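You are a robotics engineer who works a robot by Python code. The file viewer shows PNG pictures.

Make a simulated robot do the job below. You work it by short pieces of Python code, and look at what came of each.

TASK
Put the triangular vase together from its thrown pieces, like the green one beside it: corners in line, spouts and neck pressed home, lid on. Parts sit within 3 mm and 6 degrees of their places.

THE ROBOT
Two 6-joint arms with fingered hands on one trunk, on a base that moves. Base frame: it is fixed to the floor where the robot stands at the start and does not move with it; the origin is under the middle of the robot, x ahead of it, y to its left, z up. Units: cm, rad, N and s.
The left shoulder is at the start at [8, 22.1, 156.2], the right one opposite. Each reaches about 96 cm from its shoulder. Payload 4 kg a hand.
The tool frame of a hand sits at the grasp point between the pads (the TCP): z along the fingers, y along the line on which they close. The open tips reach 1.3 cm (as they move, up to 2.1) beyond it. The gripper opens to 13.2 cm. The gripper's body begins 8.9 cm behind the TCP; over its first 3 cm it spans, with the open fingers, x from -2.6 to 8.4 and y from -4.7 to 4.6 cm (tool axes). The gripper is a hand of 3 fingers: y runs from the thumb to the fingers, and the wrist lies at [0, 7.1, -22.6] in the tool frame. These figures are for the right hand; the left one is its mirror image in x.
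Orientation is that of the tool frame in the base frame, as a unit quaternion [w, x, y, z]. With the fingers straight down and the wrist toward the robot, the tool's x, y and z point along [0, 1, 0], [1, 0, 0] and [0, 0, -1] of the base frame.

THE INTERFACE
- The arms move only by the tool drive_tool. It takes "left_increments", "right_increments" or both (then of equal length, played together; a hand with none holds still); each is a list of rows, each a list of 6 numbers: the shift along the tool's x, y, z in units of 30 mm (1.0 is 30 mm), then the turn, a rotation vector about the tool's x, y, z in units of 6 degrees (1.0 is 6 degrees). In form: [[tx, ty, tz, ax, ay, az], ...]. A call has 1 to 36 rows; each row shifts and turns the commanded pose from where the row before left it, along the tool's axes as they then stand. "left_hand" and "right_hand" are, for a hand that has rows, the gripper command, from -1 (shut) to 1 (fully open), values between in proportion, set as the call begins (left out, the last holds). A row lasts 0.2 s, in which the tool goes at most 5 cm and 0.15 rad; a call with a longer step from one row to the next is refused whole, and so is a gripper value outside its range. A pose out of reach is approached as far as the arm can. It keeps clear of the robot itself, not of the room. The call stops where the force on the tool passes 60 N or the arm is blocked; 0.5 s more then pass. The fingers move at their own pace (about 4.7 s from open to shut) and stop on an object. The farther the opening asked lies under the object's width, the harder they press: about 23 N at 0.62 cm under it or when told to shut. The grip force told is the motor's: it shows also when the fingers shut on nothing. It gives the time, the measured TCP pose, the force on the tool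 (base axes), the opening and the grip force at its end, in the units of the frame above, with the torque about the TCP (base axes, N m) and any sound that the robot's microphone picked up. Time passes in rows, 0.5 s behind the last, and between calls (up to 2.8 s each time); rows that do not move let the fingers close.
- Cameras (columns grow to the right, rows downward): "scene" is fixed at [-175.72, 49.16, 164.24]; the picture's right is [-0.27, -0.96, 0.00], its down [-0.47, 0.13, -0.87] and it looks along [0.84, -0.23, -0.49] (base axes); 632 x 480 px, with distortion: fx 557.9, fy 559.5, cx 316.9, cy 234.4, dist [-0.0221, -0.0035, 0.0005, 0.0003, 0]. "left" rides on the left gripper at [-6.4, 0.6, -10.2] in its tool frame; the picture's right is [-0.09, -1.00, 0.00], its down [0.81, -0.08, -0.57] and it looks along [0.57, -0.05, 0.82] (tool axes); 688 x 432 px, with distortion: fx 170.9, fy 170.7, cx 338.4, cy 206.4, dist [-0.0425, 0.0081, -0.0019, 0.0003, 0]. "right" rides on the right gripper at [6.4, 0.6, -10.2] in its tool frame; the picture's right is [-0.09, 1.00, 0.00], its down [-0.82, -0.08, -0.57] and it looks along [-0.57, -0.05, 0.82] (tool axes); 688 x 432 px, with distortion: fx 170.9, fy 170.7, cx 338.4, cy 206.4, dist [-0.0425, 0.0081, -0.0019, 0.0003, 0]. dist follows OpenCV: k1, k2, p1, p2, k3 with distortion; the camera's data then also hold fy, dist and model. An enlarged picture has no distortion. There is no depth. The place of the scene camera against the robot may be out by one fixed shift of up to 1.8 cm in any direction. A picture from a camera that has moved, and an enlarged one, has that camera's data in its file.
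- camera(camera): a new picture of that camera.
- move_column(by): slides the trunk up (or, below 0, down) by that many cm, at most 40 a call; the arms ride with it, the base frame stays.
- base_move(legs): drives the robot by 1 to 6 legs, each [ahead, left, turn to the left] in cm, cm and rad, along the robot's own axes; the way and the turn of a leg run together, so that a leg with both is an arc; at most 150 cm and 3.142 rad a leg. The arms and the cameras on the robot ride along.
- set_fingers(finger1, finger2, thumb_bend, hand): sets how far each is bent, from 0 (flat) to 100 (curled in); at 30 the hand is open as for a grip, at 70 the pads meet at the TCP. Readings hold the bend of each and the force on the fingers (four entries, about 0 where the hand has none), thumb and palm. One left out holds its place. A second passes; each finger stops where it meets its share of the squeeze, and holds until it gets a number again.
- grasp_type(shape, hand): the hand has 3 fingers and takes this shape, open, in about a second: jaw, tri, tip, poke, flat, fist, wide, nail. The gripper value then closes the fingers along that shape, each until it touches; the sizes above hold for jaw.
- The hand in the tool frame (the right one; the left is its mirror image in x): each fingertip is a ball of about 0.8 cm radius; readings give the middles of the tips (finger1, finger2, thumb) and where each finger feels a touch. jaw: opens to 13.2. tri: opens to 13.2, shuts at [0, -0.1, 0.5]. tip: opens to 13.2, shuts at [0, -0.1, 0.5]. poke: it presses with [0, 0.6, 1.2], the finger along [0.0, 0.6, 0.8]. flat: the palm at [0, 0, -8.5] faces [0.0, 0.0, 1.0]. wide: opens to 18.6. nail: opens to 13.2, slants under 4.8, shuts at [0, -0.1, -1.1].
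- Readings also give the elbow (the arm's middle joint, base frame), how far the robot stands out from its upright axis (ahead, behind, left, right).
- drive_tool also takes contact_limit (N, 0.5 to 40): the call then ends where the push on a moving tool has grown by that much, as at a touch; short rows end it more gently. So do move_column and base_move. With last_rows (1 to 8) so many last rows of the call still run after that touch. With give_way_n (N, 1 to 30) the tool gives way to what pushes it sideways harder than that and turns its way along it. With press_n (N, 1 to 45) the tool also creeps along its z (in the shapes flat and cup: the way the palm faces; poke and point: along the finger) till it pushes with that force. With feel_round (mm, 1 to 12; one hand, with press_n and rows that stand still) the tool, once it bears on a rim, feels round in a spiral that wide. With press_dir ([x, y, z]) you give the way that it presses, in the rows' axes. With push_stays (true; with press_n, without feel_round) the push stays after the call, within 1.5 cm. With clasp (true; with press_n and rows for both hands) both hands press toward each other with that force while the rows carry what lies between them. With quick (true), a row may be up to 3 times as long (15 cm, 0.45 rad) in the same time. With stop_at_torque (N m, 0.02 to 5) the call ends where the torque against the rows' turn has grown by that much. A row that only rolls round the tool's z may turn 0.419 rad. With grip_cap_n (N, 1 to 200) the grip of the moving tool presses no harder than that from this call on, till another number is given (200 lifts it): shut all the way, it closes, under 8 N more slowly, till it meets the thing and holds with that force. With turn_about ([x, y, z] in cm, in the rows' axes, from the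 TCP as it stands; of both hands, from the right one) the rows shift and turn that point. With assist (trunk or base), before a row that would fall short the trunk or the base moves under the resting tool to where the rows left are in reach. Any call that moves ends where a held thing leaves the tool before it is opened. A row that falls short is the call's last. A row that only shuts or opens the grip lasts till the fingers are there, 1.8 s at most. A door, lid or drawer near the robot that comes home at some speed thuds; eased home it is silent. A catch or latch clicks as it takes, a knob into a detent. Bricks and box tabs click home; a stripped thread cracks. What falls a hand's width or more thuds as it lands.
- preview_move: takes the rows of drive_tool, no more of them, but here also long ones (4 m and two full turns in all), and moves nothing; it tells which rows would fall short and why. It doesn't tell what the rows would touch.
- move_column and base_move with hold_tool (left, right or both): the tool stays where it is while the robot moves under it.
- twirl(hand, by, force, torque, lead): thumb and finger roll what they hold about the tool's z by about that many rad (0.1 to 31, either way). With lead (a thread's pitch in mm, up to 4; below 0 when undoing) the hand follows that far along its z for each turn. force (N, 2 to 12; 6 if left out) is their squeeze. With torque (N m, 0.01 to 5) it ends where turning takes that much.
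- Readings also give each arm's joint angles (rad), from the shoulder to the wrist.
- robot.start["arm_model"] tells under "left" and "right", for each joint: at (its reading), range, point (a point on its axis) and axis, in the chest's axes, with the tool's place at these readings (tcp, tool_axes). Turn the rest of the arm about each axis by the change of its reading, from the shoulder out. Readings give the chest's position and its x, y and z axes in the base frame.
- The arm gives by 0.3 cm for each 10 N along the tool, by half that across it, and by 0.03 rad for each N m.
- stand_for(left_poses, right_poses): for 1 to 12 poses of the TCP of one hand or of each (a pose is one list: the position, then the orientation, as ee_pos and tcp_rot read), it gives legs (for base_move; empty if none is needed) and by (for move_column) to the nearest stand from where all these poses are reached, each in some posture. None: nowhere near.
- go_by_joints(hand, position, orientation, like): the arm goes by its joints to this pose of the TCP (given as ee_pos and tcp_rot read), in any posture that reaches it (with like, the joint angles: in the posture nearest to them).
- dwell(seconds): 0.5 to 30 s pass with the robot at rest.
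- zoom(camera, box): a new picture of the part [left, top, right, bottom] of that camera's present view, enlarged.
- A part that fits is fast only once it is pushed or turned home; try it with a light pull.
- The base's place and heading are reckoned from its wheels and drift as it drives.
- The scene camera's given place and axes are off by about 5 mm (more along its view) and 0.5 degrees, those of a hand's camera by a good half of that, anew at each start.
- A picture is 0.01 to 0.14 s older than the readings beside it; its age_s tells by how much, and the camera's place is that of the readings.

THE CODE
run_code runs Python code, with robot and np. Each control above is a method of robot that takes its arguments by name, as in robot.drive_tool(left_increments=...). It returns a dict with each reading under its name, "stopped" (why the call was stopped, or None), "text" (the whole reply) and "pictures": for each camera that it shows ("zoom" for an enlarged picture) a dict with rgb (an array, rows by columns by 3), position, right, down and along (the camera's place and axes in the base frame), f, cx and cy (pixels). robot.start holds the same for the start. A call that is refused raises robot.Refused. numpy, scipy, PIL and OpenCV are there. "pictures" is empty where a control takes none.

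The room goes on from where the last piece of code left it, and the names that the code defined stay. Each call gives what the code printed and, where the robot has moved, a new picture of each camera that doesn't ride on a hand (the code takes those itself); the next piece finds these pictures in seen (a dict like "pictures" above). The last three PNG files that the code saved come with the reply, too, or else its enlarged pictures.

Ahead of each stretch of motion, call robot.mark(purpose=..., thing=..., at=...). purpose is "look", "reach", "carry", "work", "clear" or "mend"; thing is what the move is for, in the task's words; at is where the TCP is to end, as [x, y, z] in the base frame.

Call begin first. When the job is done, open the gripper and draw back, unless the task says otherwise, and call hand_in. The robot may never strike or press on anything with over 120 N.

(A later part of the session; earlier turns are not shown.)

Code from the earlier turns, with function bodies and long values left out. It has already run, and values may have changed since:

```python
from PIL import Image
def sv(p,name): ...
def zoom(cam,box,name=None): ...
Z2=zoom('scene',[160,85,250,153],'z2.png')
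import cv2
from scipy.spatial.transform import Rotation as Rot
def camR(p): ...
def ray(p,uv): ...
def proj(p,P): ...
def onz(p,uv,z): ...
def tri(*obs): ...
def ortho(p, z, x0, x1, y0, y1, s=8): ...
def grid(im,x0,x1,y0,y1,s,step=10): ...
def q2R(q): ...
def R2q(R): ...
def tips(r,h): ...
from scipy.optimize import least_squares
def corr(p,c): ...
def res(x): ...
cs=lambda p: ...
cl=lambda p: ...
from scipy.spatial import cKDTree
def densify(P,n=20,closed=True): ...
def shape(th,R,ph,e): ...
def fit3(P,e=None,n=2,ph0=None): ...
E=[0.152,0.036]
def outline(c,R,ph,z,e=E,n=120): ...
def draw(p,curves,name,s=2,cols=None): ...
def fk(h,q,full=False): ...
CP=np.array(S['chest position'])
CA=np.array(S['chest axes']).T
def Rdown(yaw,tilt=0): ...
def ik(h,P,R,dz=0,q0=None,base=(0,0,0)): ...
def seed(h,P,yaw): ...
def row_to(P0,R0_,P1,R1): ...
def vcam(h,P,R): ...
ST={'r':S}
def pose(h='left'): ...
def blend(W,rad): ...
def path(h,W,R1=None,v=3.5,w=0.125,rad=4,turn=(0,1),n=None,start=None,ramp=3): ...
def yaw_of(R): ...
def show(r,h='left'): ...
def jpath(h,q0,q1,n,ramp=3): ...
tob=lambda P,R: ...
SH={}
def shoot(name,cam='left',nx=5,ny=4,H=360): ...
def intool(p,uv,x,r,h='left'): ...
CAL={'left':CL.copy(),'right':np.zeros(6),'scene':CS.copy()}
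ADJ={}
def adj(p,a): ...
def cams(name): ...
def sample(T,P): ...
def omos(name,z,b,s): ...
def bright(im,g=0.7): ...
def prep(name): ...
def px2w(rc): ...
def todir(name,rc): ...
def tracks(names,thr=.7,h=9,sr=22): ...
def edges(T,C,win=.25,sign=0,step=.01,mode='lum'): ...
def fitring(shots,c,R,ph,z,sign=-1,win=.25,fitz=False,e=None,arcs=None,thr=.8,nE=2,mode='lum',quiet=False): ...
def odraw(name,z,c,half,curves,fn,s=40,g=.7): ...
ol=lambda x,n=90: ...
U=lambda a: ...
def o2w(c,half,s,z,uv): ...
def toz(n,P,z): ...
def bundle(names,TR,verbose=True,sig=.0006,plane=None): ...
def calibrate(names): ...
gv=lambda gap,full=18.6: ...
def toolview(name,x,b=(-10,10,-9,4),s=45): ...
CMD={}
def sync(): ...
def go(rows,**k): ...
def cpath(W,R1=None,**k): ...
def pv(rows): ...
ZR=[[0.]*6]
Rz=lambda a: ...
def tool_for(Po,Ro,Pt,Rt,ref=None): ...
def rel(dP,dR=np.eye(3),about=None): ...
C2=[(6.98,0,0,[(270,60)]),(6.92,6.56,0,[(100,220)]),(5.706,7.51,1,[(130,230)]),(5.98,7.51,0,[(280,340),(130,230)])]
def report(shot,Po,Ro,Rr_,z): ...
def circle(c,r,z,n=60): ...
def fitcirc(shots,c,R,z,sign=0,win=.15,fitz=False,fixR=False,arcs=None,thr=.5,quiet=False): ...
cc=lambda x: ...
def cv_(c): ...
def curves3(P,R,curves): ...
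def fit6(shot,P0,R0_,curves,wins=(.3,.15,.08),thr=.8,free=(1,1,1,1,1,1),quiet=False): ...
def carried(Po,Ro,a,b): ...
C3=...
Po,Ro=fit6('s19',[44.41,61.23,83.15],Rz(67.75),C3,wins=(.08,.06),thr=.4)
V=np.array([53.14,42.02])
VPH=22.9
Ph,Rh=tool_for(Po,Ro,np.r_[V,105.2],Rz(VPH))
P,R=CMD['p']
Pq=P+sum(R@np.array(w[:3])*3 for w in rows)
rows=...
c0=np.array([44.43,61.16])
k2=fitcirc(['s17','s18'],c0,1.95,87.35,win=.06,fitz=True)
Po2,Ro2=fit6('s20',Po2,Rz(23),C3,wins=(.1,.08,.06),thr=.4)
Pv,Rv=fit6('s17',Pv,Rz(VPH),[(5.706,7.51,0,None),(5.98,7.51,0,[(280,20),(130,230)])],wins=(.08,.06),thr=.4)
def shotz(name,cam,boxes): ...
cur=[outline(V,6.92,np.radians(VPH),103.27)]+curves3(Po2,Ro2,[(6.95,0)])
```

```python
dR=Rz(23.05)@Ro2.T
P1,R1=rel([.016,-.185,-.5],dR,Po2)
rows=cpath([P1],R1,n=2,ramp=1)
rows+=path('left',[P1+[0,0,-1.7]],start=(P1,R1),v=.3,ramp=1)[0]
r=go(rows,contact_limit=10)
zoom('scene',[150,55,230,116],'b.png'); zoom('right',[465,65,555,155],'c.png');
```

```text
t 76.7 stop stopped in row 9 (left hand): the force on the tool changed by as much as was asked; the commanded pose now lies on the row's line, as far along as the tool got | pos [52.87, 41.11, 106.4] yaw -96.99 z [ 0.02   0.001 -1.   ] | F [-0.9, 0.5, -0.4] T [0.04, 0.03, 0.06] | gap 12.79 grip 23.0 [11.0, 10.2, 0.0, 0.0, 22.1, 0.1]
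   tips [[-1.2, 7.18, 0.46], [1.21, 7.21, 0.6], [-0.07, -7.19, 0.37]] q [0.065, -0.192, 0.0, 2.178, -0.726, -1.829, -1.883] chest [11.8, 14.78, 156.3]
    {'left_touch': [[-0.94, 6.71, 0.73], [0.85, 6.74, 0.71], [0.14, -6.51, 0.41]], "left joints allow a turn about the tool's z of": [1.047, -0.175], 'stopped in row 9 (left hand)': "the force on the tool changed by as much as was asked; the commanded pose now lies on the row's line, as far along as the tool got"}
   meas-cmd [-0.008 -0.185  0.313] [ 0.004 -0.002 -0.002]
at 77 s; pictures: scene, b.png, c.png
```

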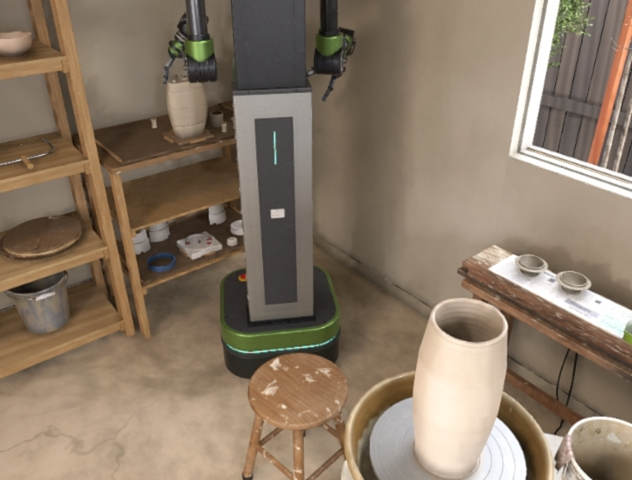

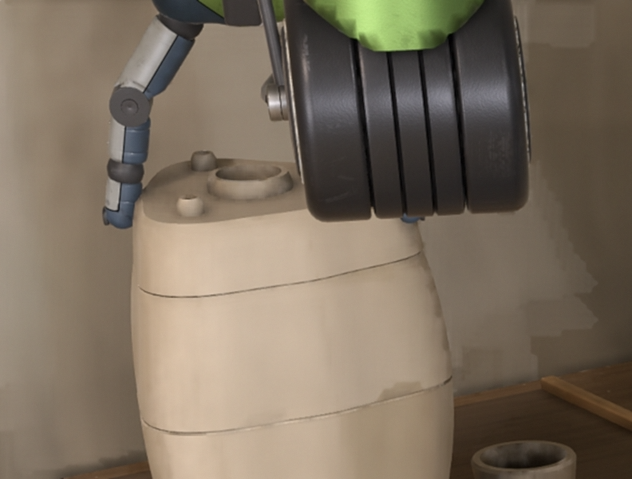

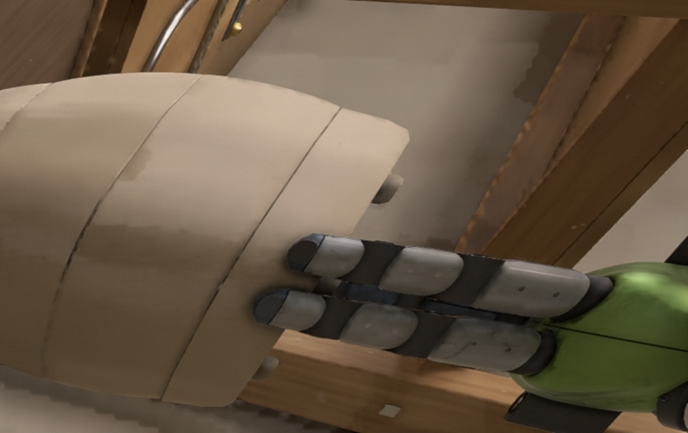

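```python
SPO={}
for n,c_,sh in (('A',[57.7,21.25],['s0','s1']),('B',[54.65,26.5],['s0','s1']),('C',[68.65,55.4],['s1','s10','s11'])):
    a=fitcirc(sh[:1],c_,.7,86.75,sign=1,win=.25,quiet=True)
    a=fitcirc(sh,a,.7,86.75,sign=0,win=.1,fitz=True); b_=fitcirc(sh,a,a[2]+.27,a[3],sign=0,win=.06,fitz=True); SPO[n]=(a,b_)
nk=fitcirc(['s1'],[63.6,28.5],2.2,88.55,sign=1,win=.3); nk=fitcirc(['s1','s10','s2'],nk,nk[2],88.55,win=.1,fitz=True); nko=fitcirc(['s1','s10','s2'],nk,nk[2]+.35,nk[3],win=.08,fitz=True)
ld=fitcirc(['s0','s1','s2'],[67.5,19.35],2.85,84.7,sign=-1,win=.25,fitz=True); kn=fitcirc(['s0','s1','s2'],ld,.68,87.1,win=.1,fitz=True)
odraw('s1',86.75,[61,24],10,[cc(x)[::2] for n in 'AB' for x in SPO[n]]+[cc(nk),cc(nko),cc(ld),cc(kn)],'a.png',s=45)
def sideview(name,c,z0,z1,half,s=70):
    T=cams(name); d=np.r_[np.array(c[:2])-T[0]['position'][:2],0]; d/=np.linalg.norm(d); e=np.array([d[1],-d[0],0])
    Z,Y=np.meshgrid(np.arange(z1,z0,-1/s),np.arange(-half,half,1/s),indexing='ij')
    im=bright(np.clip(sample(T,np.r_[c[:2],0]+Y[...,None]*e+Z[...,None]*[0,0,1]),0,255).astype(np.uint8)).copy()
    for y in np.arange(-int(half),half):
        for z in np.arange(np.ceil(z0),z1): cv2.circle(im,(int((y+half)*s),int((z1-z)*s)),1+int(y==0),(255,255,0),-1)
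    for z in np.arange(np.ceil(z0),z1): cv2.putText(im,'%g'%z,(2,int((z1-z)*s)),0,.4,(255,255,0))
    return im
shotz('r21','right',[[355,100,420,190]])
Image.fromarray(np.hstack([sideview('r21',SPO['A'][0],82.5,89.5,2),sideview('r21',SPO['B'][0],82.5,89.5,2),sideview('r21',nk,82.5,89.5,3.5),sideview('r21',ld,82.5,89.5,3.5)])).save('b.png')
SH['c0']=dict(tiles=[Z2],cam='scene')
Image.fromarray(np.hstack([sideview('c0',SPO['A'][0],82.5,89.5,2),sideview('c0',SPO['B'][0],82.5,89.5,2),sideview('c0',nk,82.5,89.5,3.5),sideview('c0',ld,82.5,89.5,3.5)])).save('c.png')
```

```text
['s0', 's1'] c [57.958 21.327] r 0.783 z 86.684 n [91, 89] mad 0.005
['s0', 's1'] c [57.964 21.331] r 1.048 z 86.793 n [120, 119] mad 0.006
['s0', 's1'] c [54.896 26.536] r 0.782 z 86.677 n [104, 98] mad 0.006
['s0', 's1'] c [54.906 26.534] r 1.046 z 86.780 n [120, 120] mad 0.006
['s1', 's10', 's11'] c [68.86  55.308] r 0.781 z 86.661 n [120, 116, 109] mad 0.006
['s1', 's10', 's11'] c [68.863 55.306] r 1.047 z 86.765 n [120, 120, 119] mad 0.005
['s1'] c [63.639 28.585] r 2.101 z 88.550 n [120] mad 0.011
['s1', 's10', 's2'] c [63.652 28.594] r 2.109 z 88.465 n [120, 82, 55] mad 0.022
['s1', 's10', 's2'] c [63.761 28.646] r 2.383 z 88.561 n [119, 101, 54] mad 0.007
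['s0', 's1', 's2'] c [67.626 19.445] r 2.946 z 84.276 n [120, 120, 120] mad 0.006
['s0', 's1', 's2'] c [67.63  19.445] r 0.699 z 87.072 n [118, 117, 117] mad 0.000
at 77 s; pictures: a.png, b.png, c.png
```

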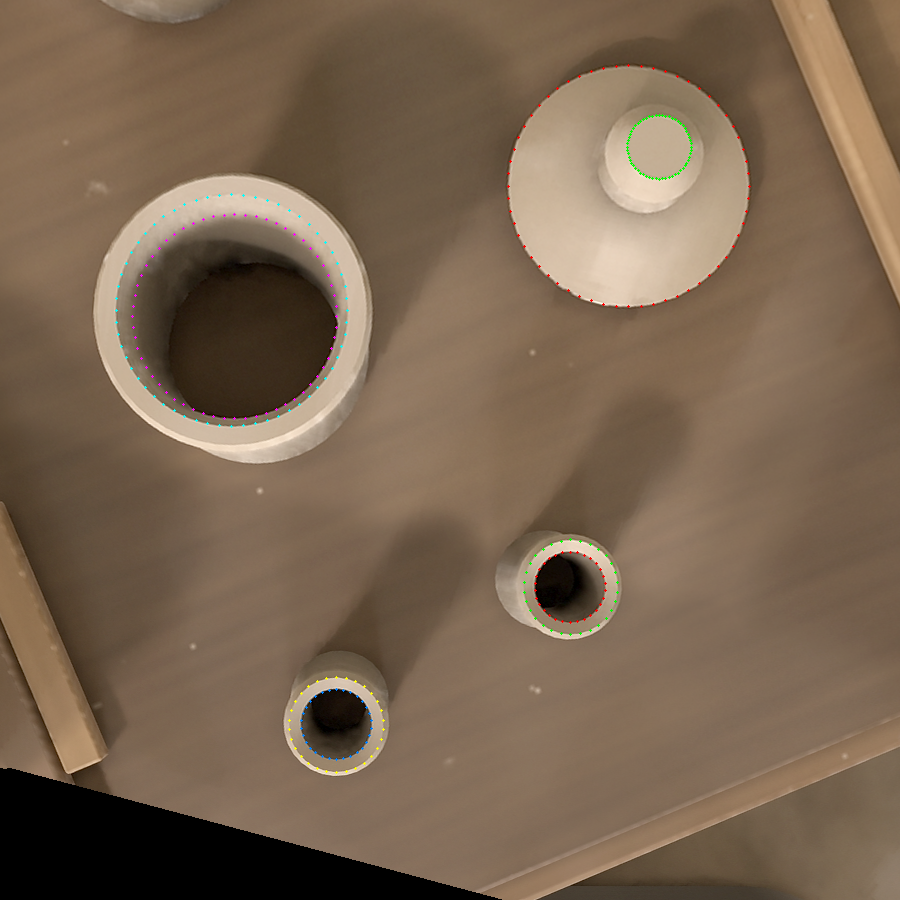

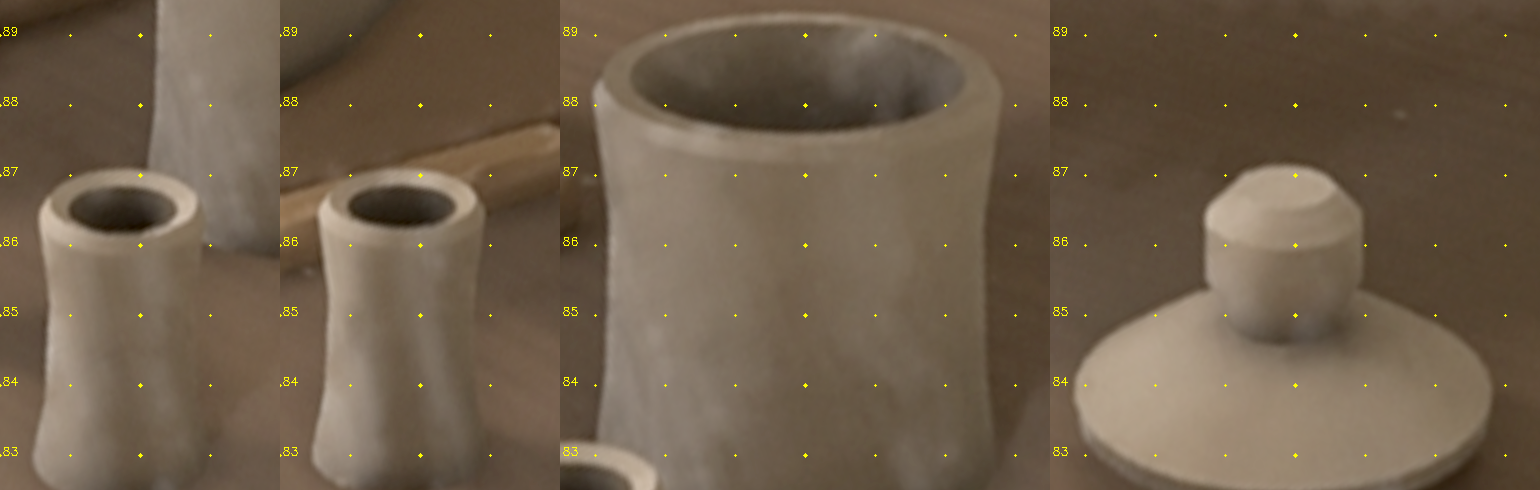

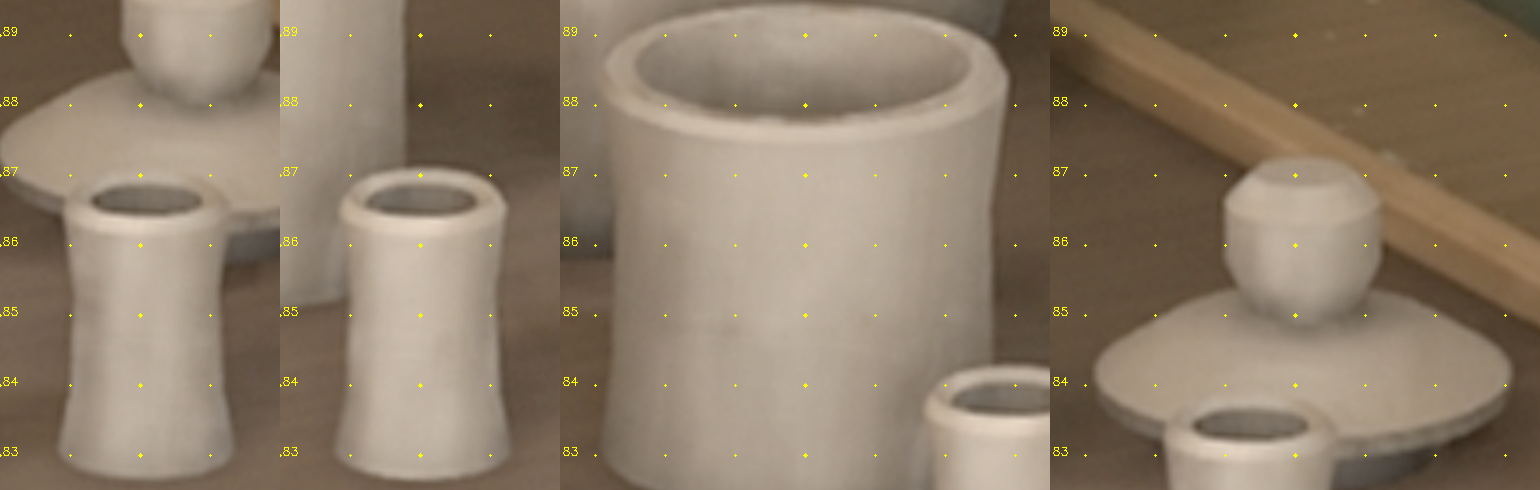

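```python
def ikw(P,R,q0=None):
    r=ST['r']; cp=np.array(r['chest position']); ca=np.array(r['chest axes']).T
    q0=np.array(r['left_joint angles']) if q0 is None else q0
    Pc=ca.T@(np.array(P)-cp); Rc=ca.T@R
    q,e,m=ik('left',CP+CA@Pc,CA@Rc,0,q0); pts=fk('left',q,True)[2]@ca.T+cp
    return q,e,m,pts
def vase_pts(sp=(),neck=False,lid=False):
    zs=np.arange(84.2,106.7,.5); Rs=np.interp(zs,[84.1,86.5,89.5,92,94.5,96.7,100,103.3,106.7],[5.1,6.0,6.75,7.3,7.62,7.75,7.5,6.95,6.1])
    O=[outline(V,R_,np.radians(23),z,n=90) for R_,z in zip(Rs,zs)]+[circle(V,2,107.5,12)]
    for k in range(3): O+=[circle(V+5.2*U(23+120*k)[:2],1.2 if k in sp else .6,z,12) for z in ((107.5,108.5,109.5,110.3) if k in sp else (107.5,))]
    if neck: O+=[circle(V,2.9,z,24) for z in (108,109,110,111,112.1)]
    if lid: O+=[circle(V,1.1,z,8) for z in (113,114,115.2)]
    return cKDTree(np.vstack(O))
def clear(P,R,K,gap=5,q0=None):
    q,e,m,pts=ikw(P,R,q0); T=lambda *v:np.array(P)+R@np.array(v,float); ty=gap/2+.8
    caps={'fore':(pts[4],pts[5],4.8),'flange':(pts[5],T(0,1,-14.5),3.6),'palm':(T(0,-1.8,-11.5),T(0,1.8,-11.5),3.2),'cam':(T(-6.4,.6,-10.8),T(-6.9,.6,-11.5),2.0),'box':(T(3,0,-10),T(3,0,-13),1.5)}
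    for n,x,s in (('f1',-1.2,1),('f2',1.2,1),('th',0,-1)):
        caps[n+'a']=(T(x,s*2.8,-9.2),T(x,s*6,-5.1),1.3); caps[n+'b']=(T(x,s*6,-5.1),T(x,s*ty,.5),1.0)
    d={n:K.query(np.linspace(a,b,16))[0].min()-rad for n,(a,b,rad) in caps.items()}; n=min(d,key=d.get)
    return (m if e<.05 else -e),n,d[n],q
def chk(rows,K,gap=5):
    P,R=CMD['p']; q=None; o=[]
    for i,w in enumerate(rows):
        P=P+R@np.array(w[:3])*3; R=R@Rot.from_rotvec(np.radians(np.array(w[3:])*6)).as_matrix()
        m,n,d,q=clear(P,R,K,gap(i) if callable(gap) else gap,q); o.append('%s %.1f/%.2f'%(n,d,m))
    print(' | '.join(o))
K0=vase_pts(); K3=vase_pts((0,1,2)); K4=vase_pts((0,1,2),True)
for n,P,K in (('C',(68.86,55.3,86),K0),('B',(54.9,26.54,86),K3),('A',(57.96,21.33,86),K3),('neck',(63.76,28.65,88),K3),('lid',(67.63,19.45,86.6),K4)):
    print(n,' | '.join('%d: %.2f %s %.1f'%(y,*clear(P,Rdown(y),K)[:3]) for y in (-135,-125,-115,-105,-95,-85,-75,-65,-55)))
for k in range(3):
    P=np.r_[V,112]+5.2*U(23+120*k); print(k,' | '.join('%d: %.2f'%(y,clear(P,Rdown(y),K0)[0]) for y in (-145,-135,-125,-115,-105,-95,-85)))
for z in (114,117): print(z,' | '.join('%d: %.2f'%(y,clear(np.r_[V,z],Rdown(y),K0)[0]) for y in (-145,-135,-125,-115,-105,-95,-85)))
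```

```text
C -135: 0.56 fore -0.5 | -125: 0.80 fore -0.8 | -115: 0.98 fore -0.9 | -105: 0.93 fore -0.8 | -95: 0.87 fore -0.4 | -85: 0.79 fore 0.2 | -75: 0.71 fore 1.0 | -65: 0.60 fore 1.9 | -55: 0.46 cam 3.0
B -135: 0.78 cam 0.7 | -125: 0.67 cam 1.9 | -115: 0.55 palm 2.2 | -105: 0.45 tha 1.5 | -95: 0.35 tha 0.8 | -85: 0.26 tha 0.3 | -75: 0.18 tha 0.1 | -65: 0.12 tha 0.3 | -55: 0.06 tha 0.9
A -135: 0.73 cam 5.1 | -125: 0.62 cam 6.1 | -115: 0.51 cam 7.2 | -105: 0.42 tha 7.4 | -95: 0.33 tha 6.7 | -85: 0.25 tha 6.2 | -75: 0.18 tha 5.9 | -65: 0.12 tha 5.9 | -55: 0.08 tha 6.1
neck -135: 0.84 cam 1.3 | -125: 0.73 cam 1.5 | -115: 0.62 cam 2.0 | -105: 0.51 cam 2.7 | -95: 0.42 cam 3.7 | -85: 0.33 tha 4.6 | -75: 0.25 tha 3.9 | -65: 0.18 tha 3.4 | -55: 0.12 tha 3.1
lid -135: 0.82 fore 9.7 | -125: 0.72 fore 10.0 | -115: 0.63 fore 10.3 | -105: 0.54 fore 10.6 | -95: 0.47 fore 10.8 | -85: 0.41 fore 11.2 | -75: 0.38 fore 11.6 | -65: 0.36 fore 12.3 | -55: -0.07 tha 12.4
0 -145: 0.25 | -135: 0.33 | -125: 0.35 | -115: 0.26 | -105: 0.17 | -95: 0.07 | -85: -0.64
1 -145: 0.10 | -135: 0.11 | -125: 0.13 | -115: 0.15 | -105: 0.18 | -95: 0.10 | -85: -0.10
2 -145: 0.17 | -135: 0.19 | -125: 0.22 | -115: 0.14 | -105: 0.03 | -95: -1.60 | -85: -4.04
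114 -145: 0.14 | -135: 0.16 | -125: 0.18 | -115: 0.18 | -105: 0.08 | -95: -0.35 | -85: -2.73
117 -145: 0.09 | -135: 0.11 | -125: 0.13 | -115: 0.09 | -105: 0.01 | -95: -2.01 | -85: -4.32
at 77 s; pictures: none, as the robot has not moved
```

```python
P,R=CMD['p']
robot.mark(purpose='clear',thing='shoulder piece',at=[float(P[0]),float(P[1]),110.3])
r=go(ZR,left_hand=gv(14.6))
assert r['left_gripper_force']<2
rows=cpath([np.r_[P[:2]+[.3,.3],110.3]],Rdown(-99),n=3,ramp=1)
if pv(rows): r=go(rows)
shoot('s21')
GC=np.r_[68.86,55.3,86.0]-.2*U(-57)
robot.mark(purpose='reach',thing='first spout',at=[float(v) for v in GC])
rows=cpath([np.r_[GC[:2]+[.5,.5],110.3],np.r_[GC[:2],90.5]],Rdown(-57),v=3.2,rad=11,turn=(.35,1))
chk(rows,K0,lambda i:max(5.5,14.6-.7*i))
if pv(rows):
    r=go(rows+ZR,left_hand=gv(5.5))
    shoot('s22'); sv(SH['s21']['full'],'a.png'); sv(SH['s22']['full'],'b.png'); zoom('right',[390,30,630,210],'c.png')
```

```text
t 77.9 stop None | pos [52.9, 41.12, 106.34] yaw -97.11 z [ 0.02  -0.001 -1.   ] | F [-0.4, -0.3, -0.1] T [0.03, 0.02, 0.03] | gap 14.64 grip 0.1 [0.1, 0.1, 0.1, 0.0, 0.0, 0.0]
   tips [[-1.18, 8.17, 0.06], [1.21, 8.1, 0.24], [0.02, -8.2, -0.02]] q [0.063, -0.194, 0.0, 2.178, -0.724, -1.827, -1.881] chest [11.82, 14.77, 156.31]
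    {'left_mean force': [-0.11, 0.44, 0.42], 'right_mean force': [-0.06, 0.01, 0.03], "left joints allow a turn about the tool's z of": [1.047, -0.175]}
   meas-cmd [ 0.03  0.01 -0.06] [-0.002  0.    -0.002]
3 every row is in reach
t 79.1 stop None | pos [53.23, 41.57, 110.31] yaw -98.83 z [-0.004 -0.006 -1.   ] | F [-0.5, -0.3, 0.3] T [-0.01, 0.02, 0.03] | gap 14.61 grip 0.0 [0.0, 0.0, 0.1, 0.1, 0.1, 0.0]
   tips [[-1.18, 8.17, 0.06], [1.21, 8.1, 0.24], [0.02, -8.2, -0.02]] q [0.08, -0.136, 0.0, 2.25, -0.737, -1.909, -2.019] chest [11.83, 14.78, 156.31]
    {"left joints allow a turn about the tool's z of": [1.047, -0.175]}
   meas-cmd [0.06 0.16 0.01] [-0.006  0.004  0.003]
f1b 2.3/0.11 | f1b 1.4/0.13 | f1b 1.9/0.17 | f1b 2.3/0.20 | f1b 1.7/0.24 | f1b 2.6/0.28 | f1b 4.3/0.30 | f1b 6.4/0.32 | f1b 7.6/0.32 | fore 8.2/0.32 | cam 6.6/0.31 | cam 5.2/0.32 | cam 4.3/0.36 | cam 3.8/0.39 | cam 3.6/0.42
15 every row is in reach
t 82.5 stop None | pos [68.79, 55.56, 90.26] yaw -57.01 z [ 0.001 -0.004 -1.   ] | F [0.3, -0.1, 0.0] T [0.01, -0.02, 0.03] | gap 5.41 grip 0.1 [0.1, 0.0, 0.1, 0.0, 0.1, 0.0]
   tips [[-1.23, 3.55, 0.44], [1.14, 3.45, 0.5], [0.01, -3.66, 0.52]] q [0.386, 0.443, 0.0, 0.916, -0.654, -1.597, -1.203] chest [12.03, 14.76, 156.25]
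    {"left joints allow a turn about the tool's z of": [1.571, -4.363]}
   meas-cmd [ 0.039  0.092 -0.24 ] [-0.004 -0.001 -0.   ]
at 83 s; pictures: scene, a.png, b.png, c.png
```

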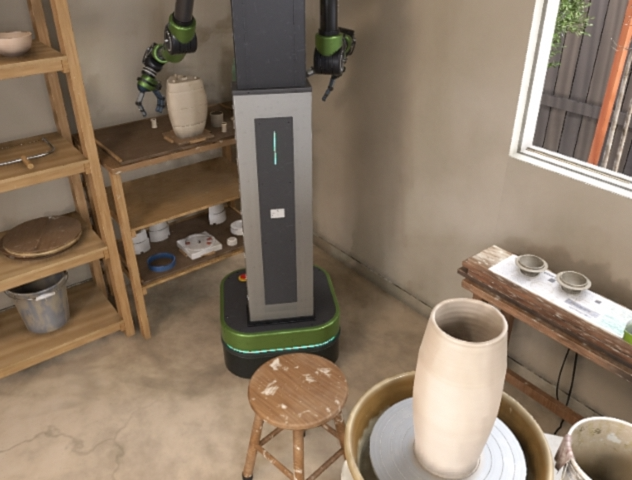

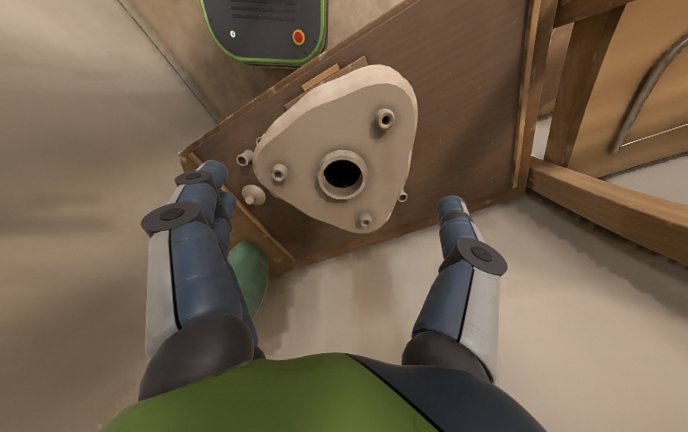

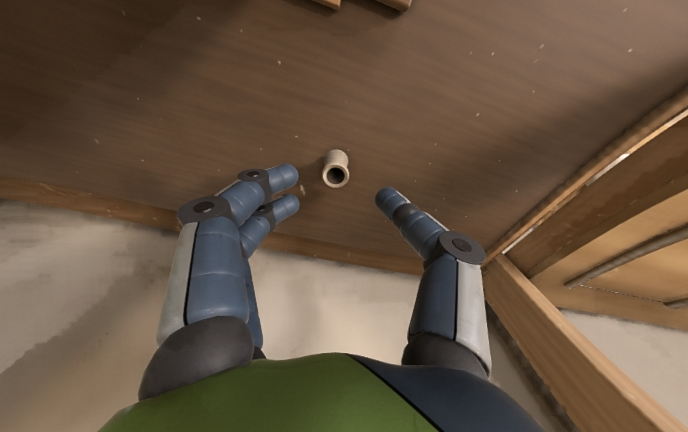

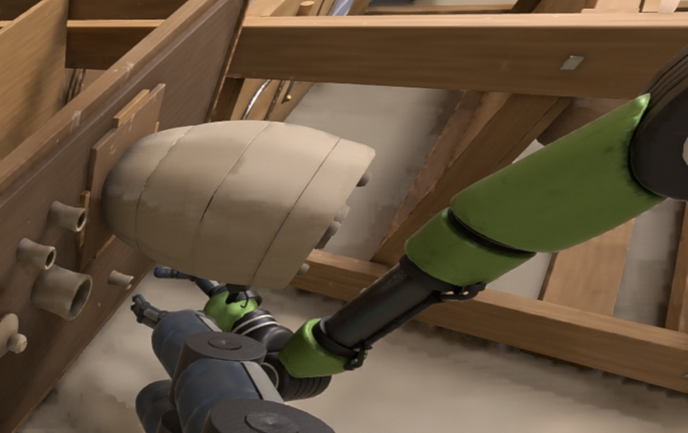

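```python
Ls=[s for s in SH.values() if s['cam']=='left']
M=np.array([q2R(s['r']['left_tcp_rot']).T@(s['full']['position']-s['r']['left_ee_pos']) for s in Ls]); print(M.mean(0),M.std(0))
RM=Rot.from_matrix(np.array([q2R(s['r']['left_tcp_rot']).T@camR(s['full']) for s in Ls])).mean().as_matrix(); MT=np.array([-6.37,.57,-10.17])
def tcam(name):
    p=adj(corr(SH[name]['tiles'][0],np.zeros(6)),ADJ.get(name,np.zeros(6))); R=camR(p)@RM.T; return p['position']-R@MT,R
calibrate(['s0','s1','s2','s6','s10','s11','s18','s19','s21','s22'])
Ps,Rs_=fit6('s21',np.r_[V,103.27],Rz(23),C3,wins=(.15,.1,.06),thr=.4)
CSP=[(.782,3.52,0,None,[0]),(1.047,3.62,0,None,[0])]
a=fitcirc(['s22'],[68.86,55.3],1.047,86.77,win=.1); a2=fitcirc(['s22'],a,.782,86.67,win=.08)
Pt,Rt=tcam('s22'); print(Pt,pose()[0],Rt.T@(np.r_[a[:2],85.5]-Pt))
odraw('s22',86.77,a,3,[cc(a)[::2],cc(a2)[::2],circle(a,1.25,83.15,30)],'a.png',s=120)
# check the tips against the picture
T=cams('s22'); zz=corr(zoom('left',[240,135,430,240]),CAL['left']); zz=adj(zz,ADJ['s22'])
def ball(c,o,r=.8):
    d=(c-o)/np.linalg.norm(c-o); e=np.cross(d,[0,0,1]); e/=np.linalg.norm(e); f=np.cross(d,e); th=np.linspace(0,6.283,40)[:,None]; return c+r*(np.cos(th)*e+np.sin(th)*f)
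draw(zz,[ball(Pt+Rt@np.array(t),zz['position']) for t in ([-1.2,3.5,.5],[1.2,3.5,.5],[0,-3.6,.42])],'b.png')
```

```text
[ -6.385   0.542 -10.13 ] [0.083 0.093 0.069]
cal [ 0.025 -0.025  0.374] [ 0.981 -0.627 -0.977] sd [0.024 0.029 0.038] [0.466 0.64  0.859] drift [ 0.148  0.033 -0.001] n 205 [ 69 101 113  65  57  63  47  39  85  52] med mrad 0.095
s0 [ 0.008 -0.022 -0.074] [-0.6    0.652  0.361]
s1 [-0.004  0.023 -0.039] [ 0.246  0.212 -0.344]
s2 [-0.022 -0.061 -0.015] [-1.522  0.501  0.266]
s6 [ 0.041 -0.018  0.022] [ 0.071 -0.924 -0.554]
s10 [-0.003 -0.034  0.013] [ 0.072 -0.615 -0.559]
s11 [-0.028  0.079  0.008] [ 0.93  -0.687  0.324]
s18 [ 0.063  0.078 -0.037] [ 0.15   1.446 -0.282]
s19 [-0.038 -0.052  0.046] [-0.509 -0.643  1.01 ]
s21 [ 0.011 -0.049 -0.066] [-0.545 -0.496 -0.482]
s22 [-0.028  0.056  0.097] [-1.047 -0.286  0.194]
board 83.149 0.009 57 free 83.26
s21 P [ 53.246  41.903 103.33 ] ph 22.89 axis [0.001 0.001 1.   ] n [70, 120, 70, 40, 40, 40] mad [0.0, 0.001, 0.01, 0.001, 0.0, 0.001]
['s22'] c [68.876 55.296] r 1.047 z 86.770 n [120] mad 0.001
['s22'] c [68.874 55.295] r 0.786 z 86.670 n [93] mad 0.001
[68.693 55.447 90.28 ] [68.79 55.56 90.26] [0.089 0.208 4.781]
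at 83 s; pictures: a.png, b.png
```

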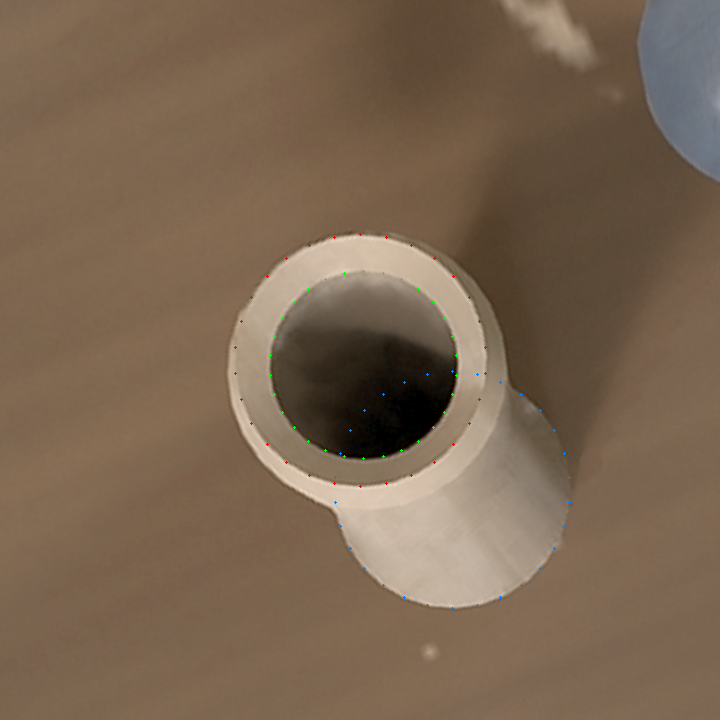

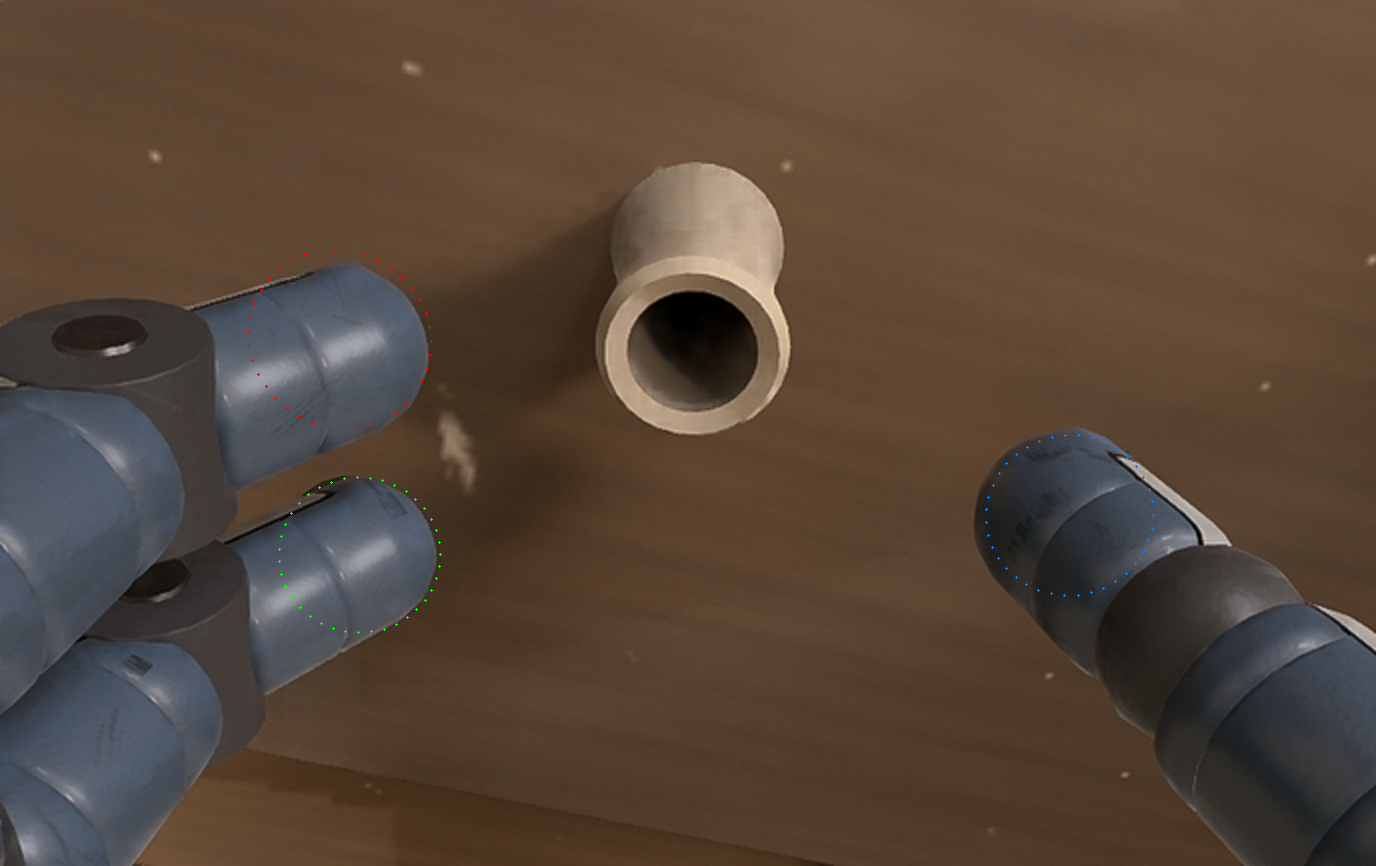

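```python
def descend(d,gap,v=1.3):
    P,R=CMD['p']; return go(cpath([P+R@np.array(d)],v=v,ramp=2),left_hand=gv(gap))
r=descend([.07,-.02,4.3],3.6)
r=go(ZR*4,left_hand=-1)
shoot('s23'); zz=zoom('left',[270,130,400,240],'a.png'); zoom('scene',[132,100,176,134],'b.png')
```

```text
t 84.0 stop None | pos [68.68, 55.57, 86.09] yaw -57.01 z [ 0.001 -0.004 -1.   ] | F [0.2, 0.7, 0.5] T [-0.01, -0.02, 0.0] | gap 3.54 grip 0.1 [0.0, 0.1, 0.0, 0.0, 0.1, 0.1]
   tips [[-1.19, 2.54, 0.5], [1.3, 2.59, 0.52], [-0.01, -2.75, 0.4]] q [0.387, 0.531, 0.0, 0.634, -0.661, -1.442, -1.086] chest [12.04, 14.76, 156.25]
    {"left joints allow a turn about the tool's z of": [1.571, -0.175]}
   meas-cmd [-0.119  0.047 -0.11 ] [-0.004 -0.001 -0.   ]
t 86.0 stop None | pos [68.68, 55.57, 86.09] yaw -57.01 z [ 0.001 -0.004 -1.   ] | F [0.2, 0.0, -0.6] T [0.0, 0.02, 0.03] | gap 1.55 grip 23.3 [9.3, 12.7, 0.0, 0.0, 19.7, 0.1]
   tips [[-1.23, 1.52, 0.56], [1.22, 1.27, 0.48], [0.09, -1.35, 0.19]] q [0.387, 0.531, 0.0, 0.634, -0.661, -1.442, -1.086] chest [12.04, 14.76, 156.25]
    {'left_mean force': [0.01, -0.15, 0.23], 'left_touch': [[-0.73, 1.1, 0.44], [0.76, 0.94, 0.33], [-0.08, -0.79, 0.32]], 'right_mean force': [-0.14, -0.13, -0.32], "left joints allow a turn about the tool's z of": [1.571, -0.175]}
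   meas-cmd [-0.119  0.047 -0.11 ] [-0.004 -0.001 -0.   ]
at 86 s; pictures: scene, a.png, b.png
```

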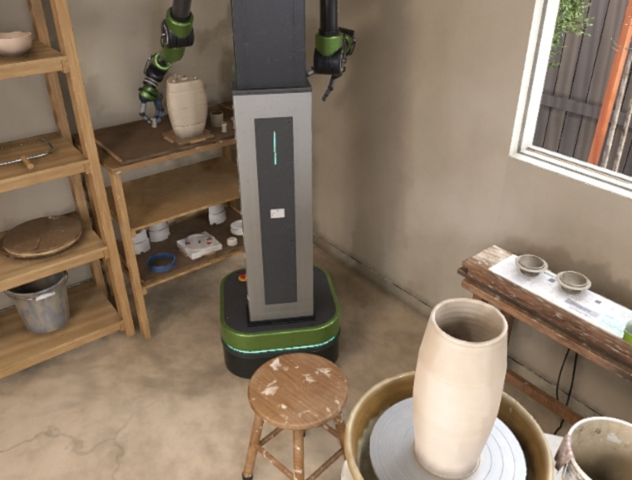

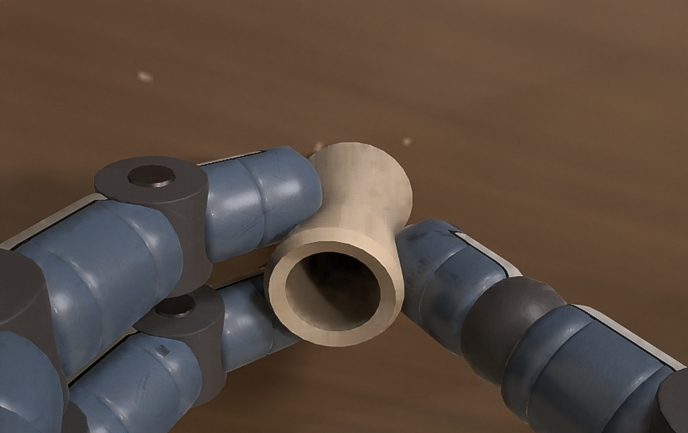

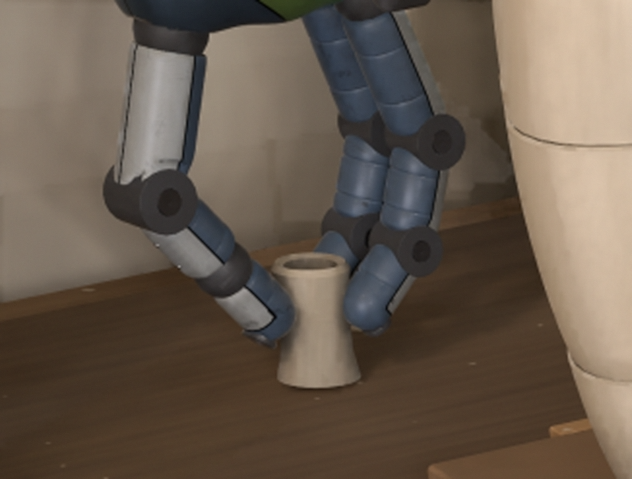

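```python
CSP=[(.784,3.52,0,None,[0]),(1.047,3.62,0,None,[0]),(1.25,0,-1,[(280,35)],[0])]
def Rface(shot):
    R=tcam(shot)[1]; return Rz(np.degrees(np.arctan2(-R[1,0],-R[0,0])))
def fitspout(shot,Pg,Rg=None,C=None,H=3.62):
    C=C or CSP
    if Rg is None:
        Rg=Rface(shot); best=None
        for dx in (-.15,0,.15):
            for dy in (-.15,0,.15):
                Pa,_=fit6(shot,Pg+np.array([dx,dy,0]),Rg,C[:2],wins=(.1,.06),thr=.4,free=(1,1,1,0,0,0),quiet=True)
                if best is None or ST['mad']<best[0]: best=(ST['mad'],Pa)
        Pa=best[1]
        Pb,_=fit6(shot,Pa,Rg,C[2:],wins=(.3,.15,.08),thr=.4,free=(1,1,0,0,0,0),quiet=True)
        ax=Pa+[0,0,H]-Pb; ax/=np.linalg.norm(ax); Rg=Rot.from_rotvec(np.cross([0,0,1],ax)).as_matrix()@Rg; Pg=Pb
    Po,Ro=fit6(shot,Pg,Rg,C,wins=(.1,.07,.05),thr=.4,free=(1,1,1,1,1,0))
    Pt,Rt=tcam(shot); print('   in tool',Rt.T@(Po-Pt),Rt.T@Ro[:,2])
    return Po,Ro
_=fitspout('s22',np.array([68.87,55.3,83.15]))
Po,Ro=fitspout('s23',np.array([68.87,55.3,83.15]))
odraw('s23',86.77,Po,3,curves3(Po,Ro,CSP),'a.png',s=120)
```

```text
s22 P [68.876 55.295 83.163] ph -147.01 axis [-0.002 -0.001  1.   ] n [96, 120, 38] mad [0.0, 0.0, 0.0]
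   in tool [0.098 0.2   7.118] [-0.006  0.004 -1.   ]
s23 P [68.874 55.497 83.288] ph -147.00 axis [ 0.048 -0.065  0.997] n [109, 120, 38] mad [0.0, 0.0, 0.001]
   in tool [0.023 0.068 2.699] [ 0.     0.087 -0.996]
at 86 s; pictures: a.png
```

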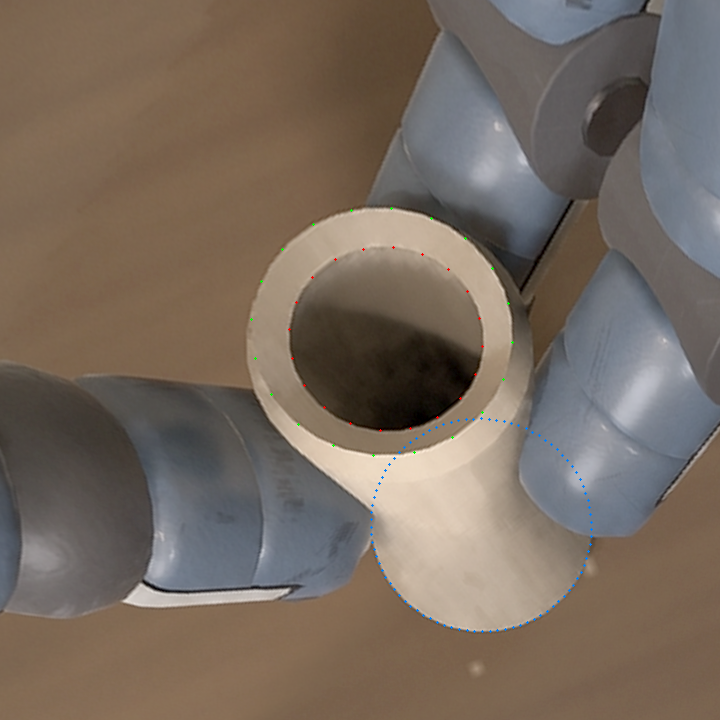

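```python
SHP=Ps.copy(); SPH=22.89
stub=lambda k,P=None,R=None:(SHP if P is None else P)+(Rz(SPH) if R is None else R)@(5.195*U(120*k)+[0,0,3.41])
def upright(shot,Po,Ro,target,yaw):
    Pt,Rt=tcam(shot); b=Rt.T@(Po-Pt); a=Rt.T@Ro[:,2]
    R=Rdown(yaw); w=R@a; v=np.cross(w,[0,0,1]); R=Rot.from_rotvec(v/max(np.linalg.norm(v),1e-9)*np.arccos(min(1,w[2]))).as_matrix()@R
    return np.array(target)-R@b,R
Ph,Rh=upright('s23',Po,Ro,stub(1)+[0,0,1.5],-112); print(Ph)
sync(); P,R=CMD['p']
rows=cpath([np.r_[P[:2],Ph[2]+1.3],np.r_[Ph[:2],Ph[2]+1.3],Ph],Rh,v=3.2,rad=[9,2.5],turn=(.3,.92))
chk(rows,K0,1.5)
if pv(rows):
    r=go(rows+ZR)
    shoot('s24'); sv(SH['s24']['full'],'a.png'); zoom('right',[495,75,575,145],'c.png')
    Po2,Ro2=fitspout('s24',*carried(Po,Ro,'s23','s24'))
    odraw('s24',107.5,V+[-1,1],9,curves3(SHP,Rz(SPH),C3)+curves3(Po2,Ro2,CSP),'b.png',s=50)
```

```text
[ 49.195  45.328 110.922]
fore 2.8/0.54 | fore 3.4/0.47 | cam 3.9/0.39 | cam 4.5/0.30 | cam 5.4/0.22 | cam 7.1/0.15 | cam 9.3/0.11 | f1b 10.0/0.10 | f1b 9.4/0.10 | f1b 8.3/0.11 | f1b 7.1/0.13 | f1b 6.0/0.16 | f1b 5.1/0.19 | f2b 4.1/0.21 | f2b 3.7/0.23 | f1b 3.4/0.22 | thb 2.9/0.19 | thb 2.0/0.19
18 every row is in reach
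t 90.2 stop None | pos [49.27, 45.24, 111.21] yaw -111.58 z [-0.033 -0.079 -0.996] | F [-0.2, 0.2, 0.3] T [-0.04, 0.01, 0.0] | gap 1.48 grip 22.6 [9.1, 12.2, 0.1, 0.1, 19.2, 0.0]
   tips [[-1.31, 1.44, 0.31], [1.2, 1.21, 0.51], [0.02, -1.34, 0.28]] q [0.3, -0.236, 0.0, 2.381, -0.518, -1.759, -2.334] chest [11.88, 14.74, 156.1]
    {'left_touch': [[-0.75, 1.08, 0.42], [0.79, 0.74, 0.44], [-0.05, -0.82, 0.24]], "left joints allow a turn about the tool's z of": [0.698, -0.349]}
   meas-cmd [ 0.075 -0.088  0.288] [0.002 0.001 0.007]
s24 P [ 49.302  44.893 108.408] ph 158.45 axis [0.007 0.023 1.   ] n [118, 111, 38] mad [0.001, 0.001, 0.0]
   in tool [0.026 0.098 2.709] [-0.002  0.064 -0.998]
at 90 s; pictures: scene, a.png, c.png, b.png
```

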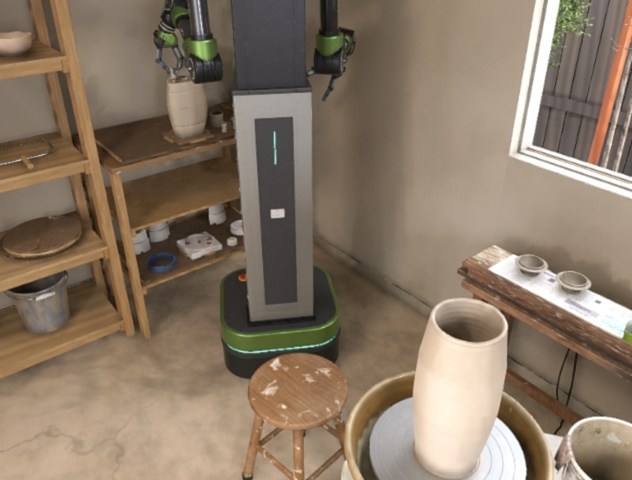

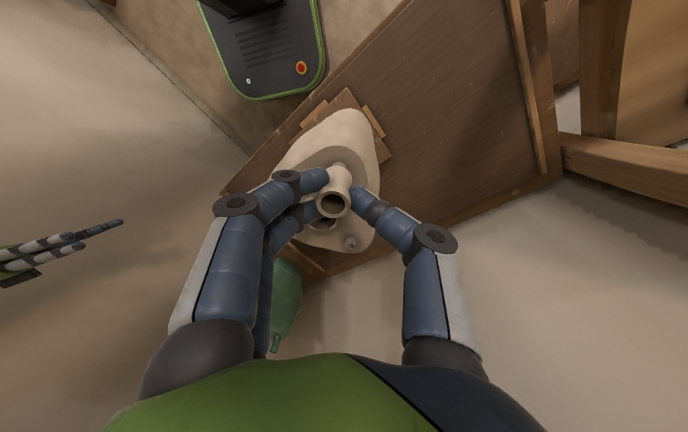

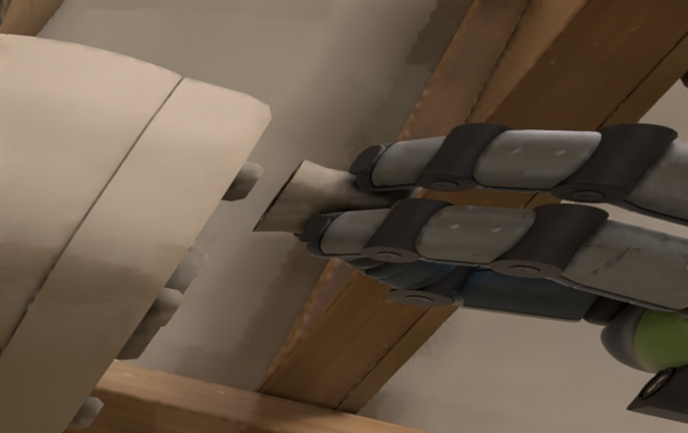

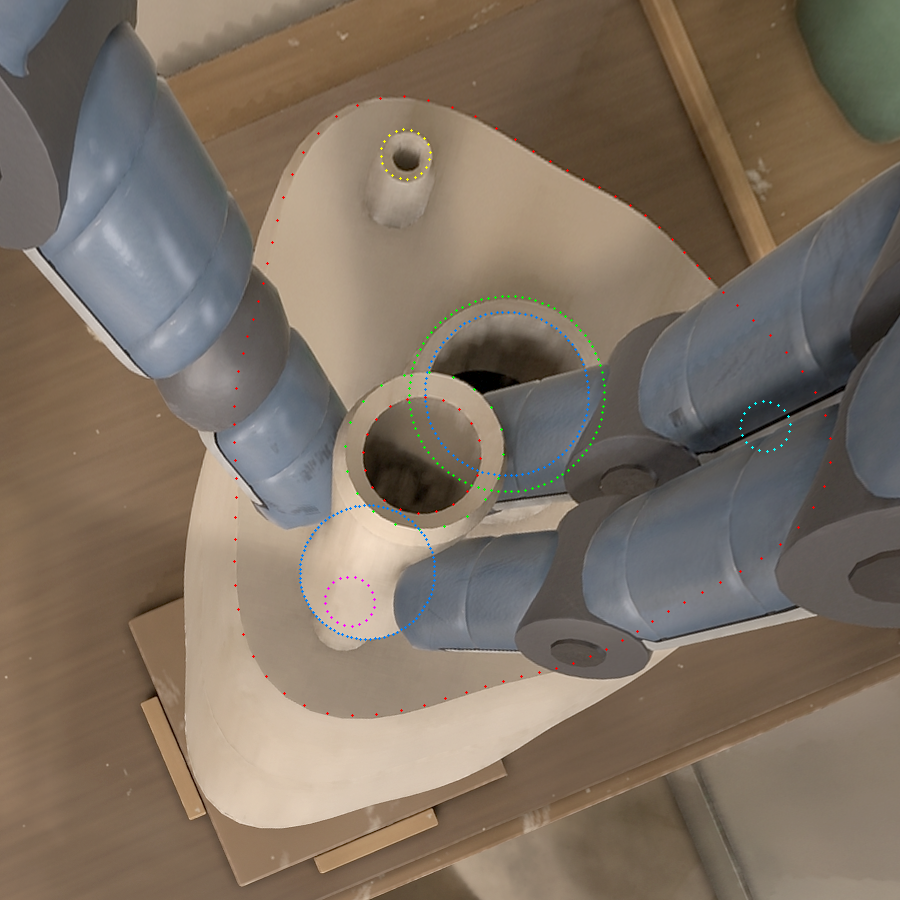

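```python
Cv=[(6.088,3.41,0,[(90,165)]),(1.949,4.2,0,[(275,45)],[0]),(1.634,4.2,0,[(275,45)],[0]),C3[3]]
Pq,Rq=fit6('s24',SHP,Rz(SPH),Cv,wins=(.12,.08,.05),thr=.4,free=(1,1,1,0,0,1))
tg=stub(1,Pq,Rq); print(tg,tg-Po2)
```

```text
s24 P [ 53.19   41.87  103.337] ph 22.99 axis [0. 0. 1.] n [51, 44, 43, 40] mad [0.0, 0.001, 0.009, 0.001]
[ 49.042  44.997 106.747] [-0.259  0.105 -1.661]
at 90 s; pictures: none, as the robot has not moved
```

```python
def level(Ro):
    v=np.cross(Ro[:,2],[0,0,1]); return Rot.from_rotvec(v).as_matrix()
def setdown(d,dR,about,first=.55,extra=.15,lim=6,v=.25):
    P1,R1=rel([d[0],d[1],-first],dR,about)
    rows=cpath([P1],R1,n=2,ramp=1)
    rows+=path('left',[P1+[0,0,d[2]+first-extra]],start=(P1,R1),v=v,ramp=1)[0]
    return go(rows,contact_limit=lim)
r=setdown(tg-Po2,level(Ro2),Po2)
shoot('s25'); zoom('right',[495,75,575,145],'c.png'); zoom('left',[270,120,400,260],'a.png')
Po3,Ro3=fitspout('s25',*carried(Po2,Ro2,'s24','s25'))
Pq,Rq=fit6('s25',Pq,Rq,Cv,wins=(.15,.08,.05),thr=.4,free=(1,1,1,0,0,1)); print(stub(1,Pq,Rq)-Po3)
```

```text
t 92.1 stop None | pos [49.11, 45.26, 109.43] yaw -111.68 z [-0.024 -0.061 -0.998] | F [0.9, -0.3, 5.1] T [0.0, -0.05, 0.0] | gap 1.48 grip 23.0 [9.5, 13.6, 0.0, 0.0, 20.3, 0.0]
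   tips [[-1.31, 1.44, 0.31], [1.2, 1.21, 0.51], [0.02, -1.34, 0.28]] q [0.291, -0.272, 0.0, 2.353, -0.531, -1.695, -2.297] chest [11.83, 14.58, 156.23]
    {'left_touch': [[-0.68, 1.11, 0.38], [0.8, 0.9, 0.44], [-0.11, -0.82, 0.27]], "left joints allow a turn about the tool's z of": [0.698, -0.524], 'heard': 'snap'}
   meas-cmd [ 0.194 -0.108  0.311] [-0.003 -0.001  0.006]
s25 P [ 49.031  45.097 106.707] ph 158.32 axis [-0.002  0.002  1.   ] n [105, 120, 38] mad [0.0, 0.0, 0.0]
   in tool [0.041 0.108 2.684] [-0.005  0.065 -0.998]
s25 P [ 53.158  41.952 103.295] ph 22.74 axis [0. 0. 1.] n [50, 44, 44, 40] mad [0.009, 0.01, 0.01, 0.009]
[-0.007  0.    -0.003]
at 92 s; pictures: scene, c.png, a.png
```

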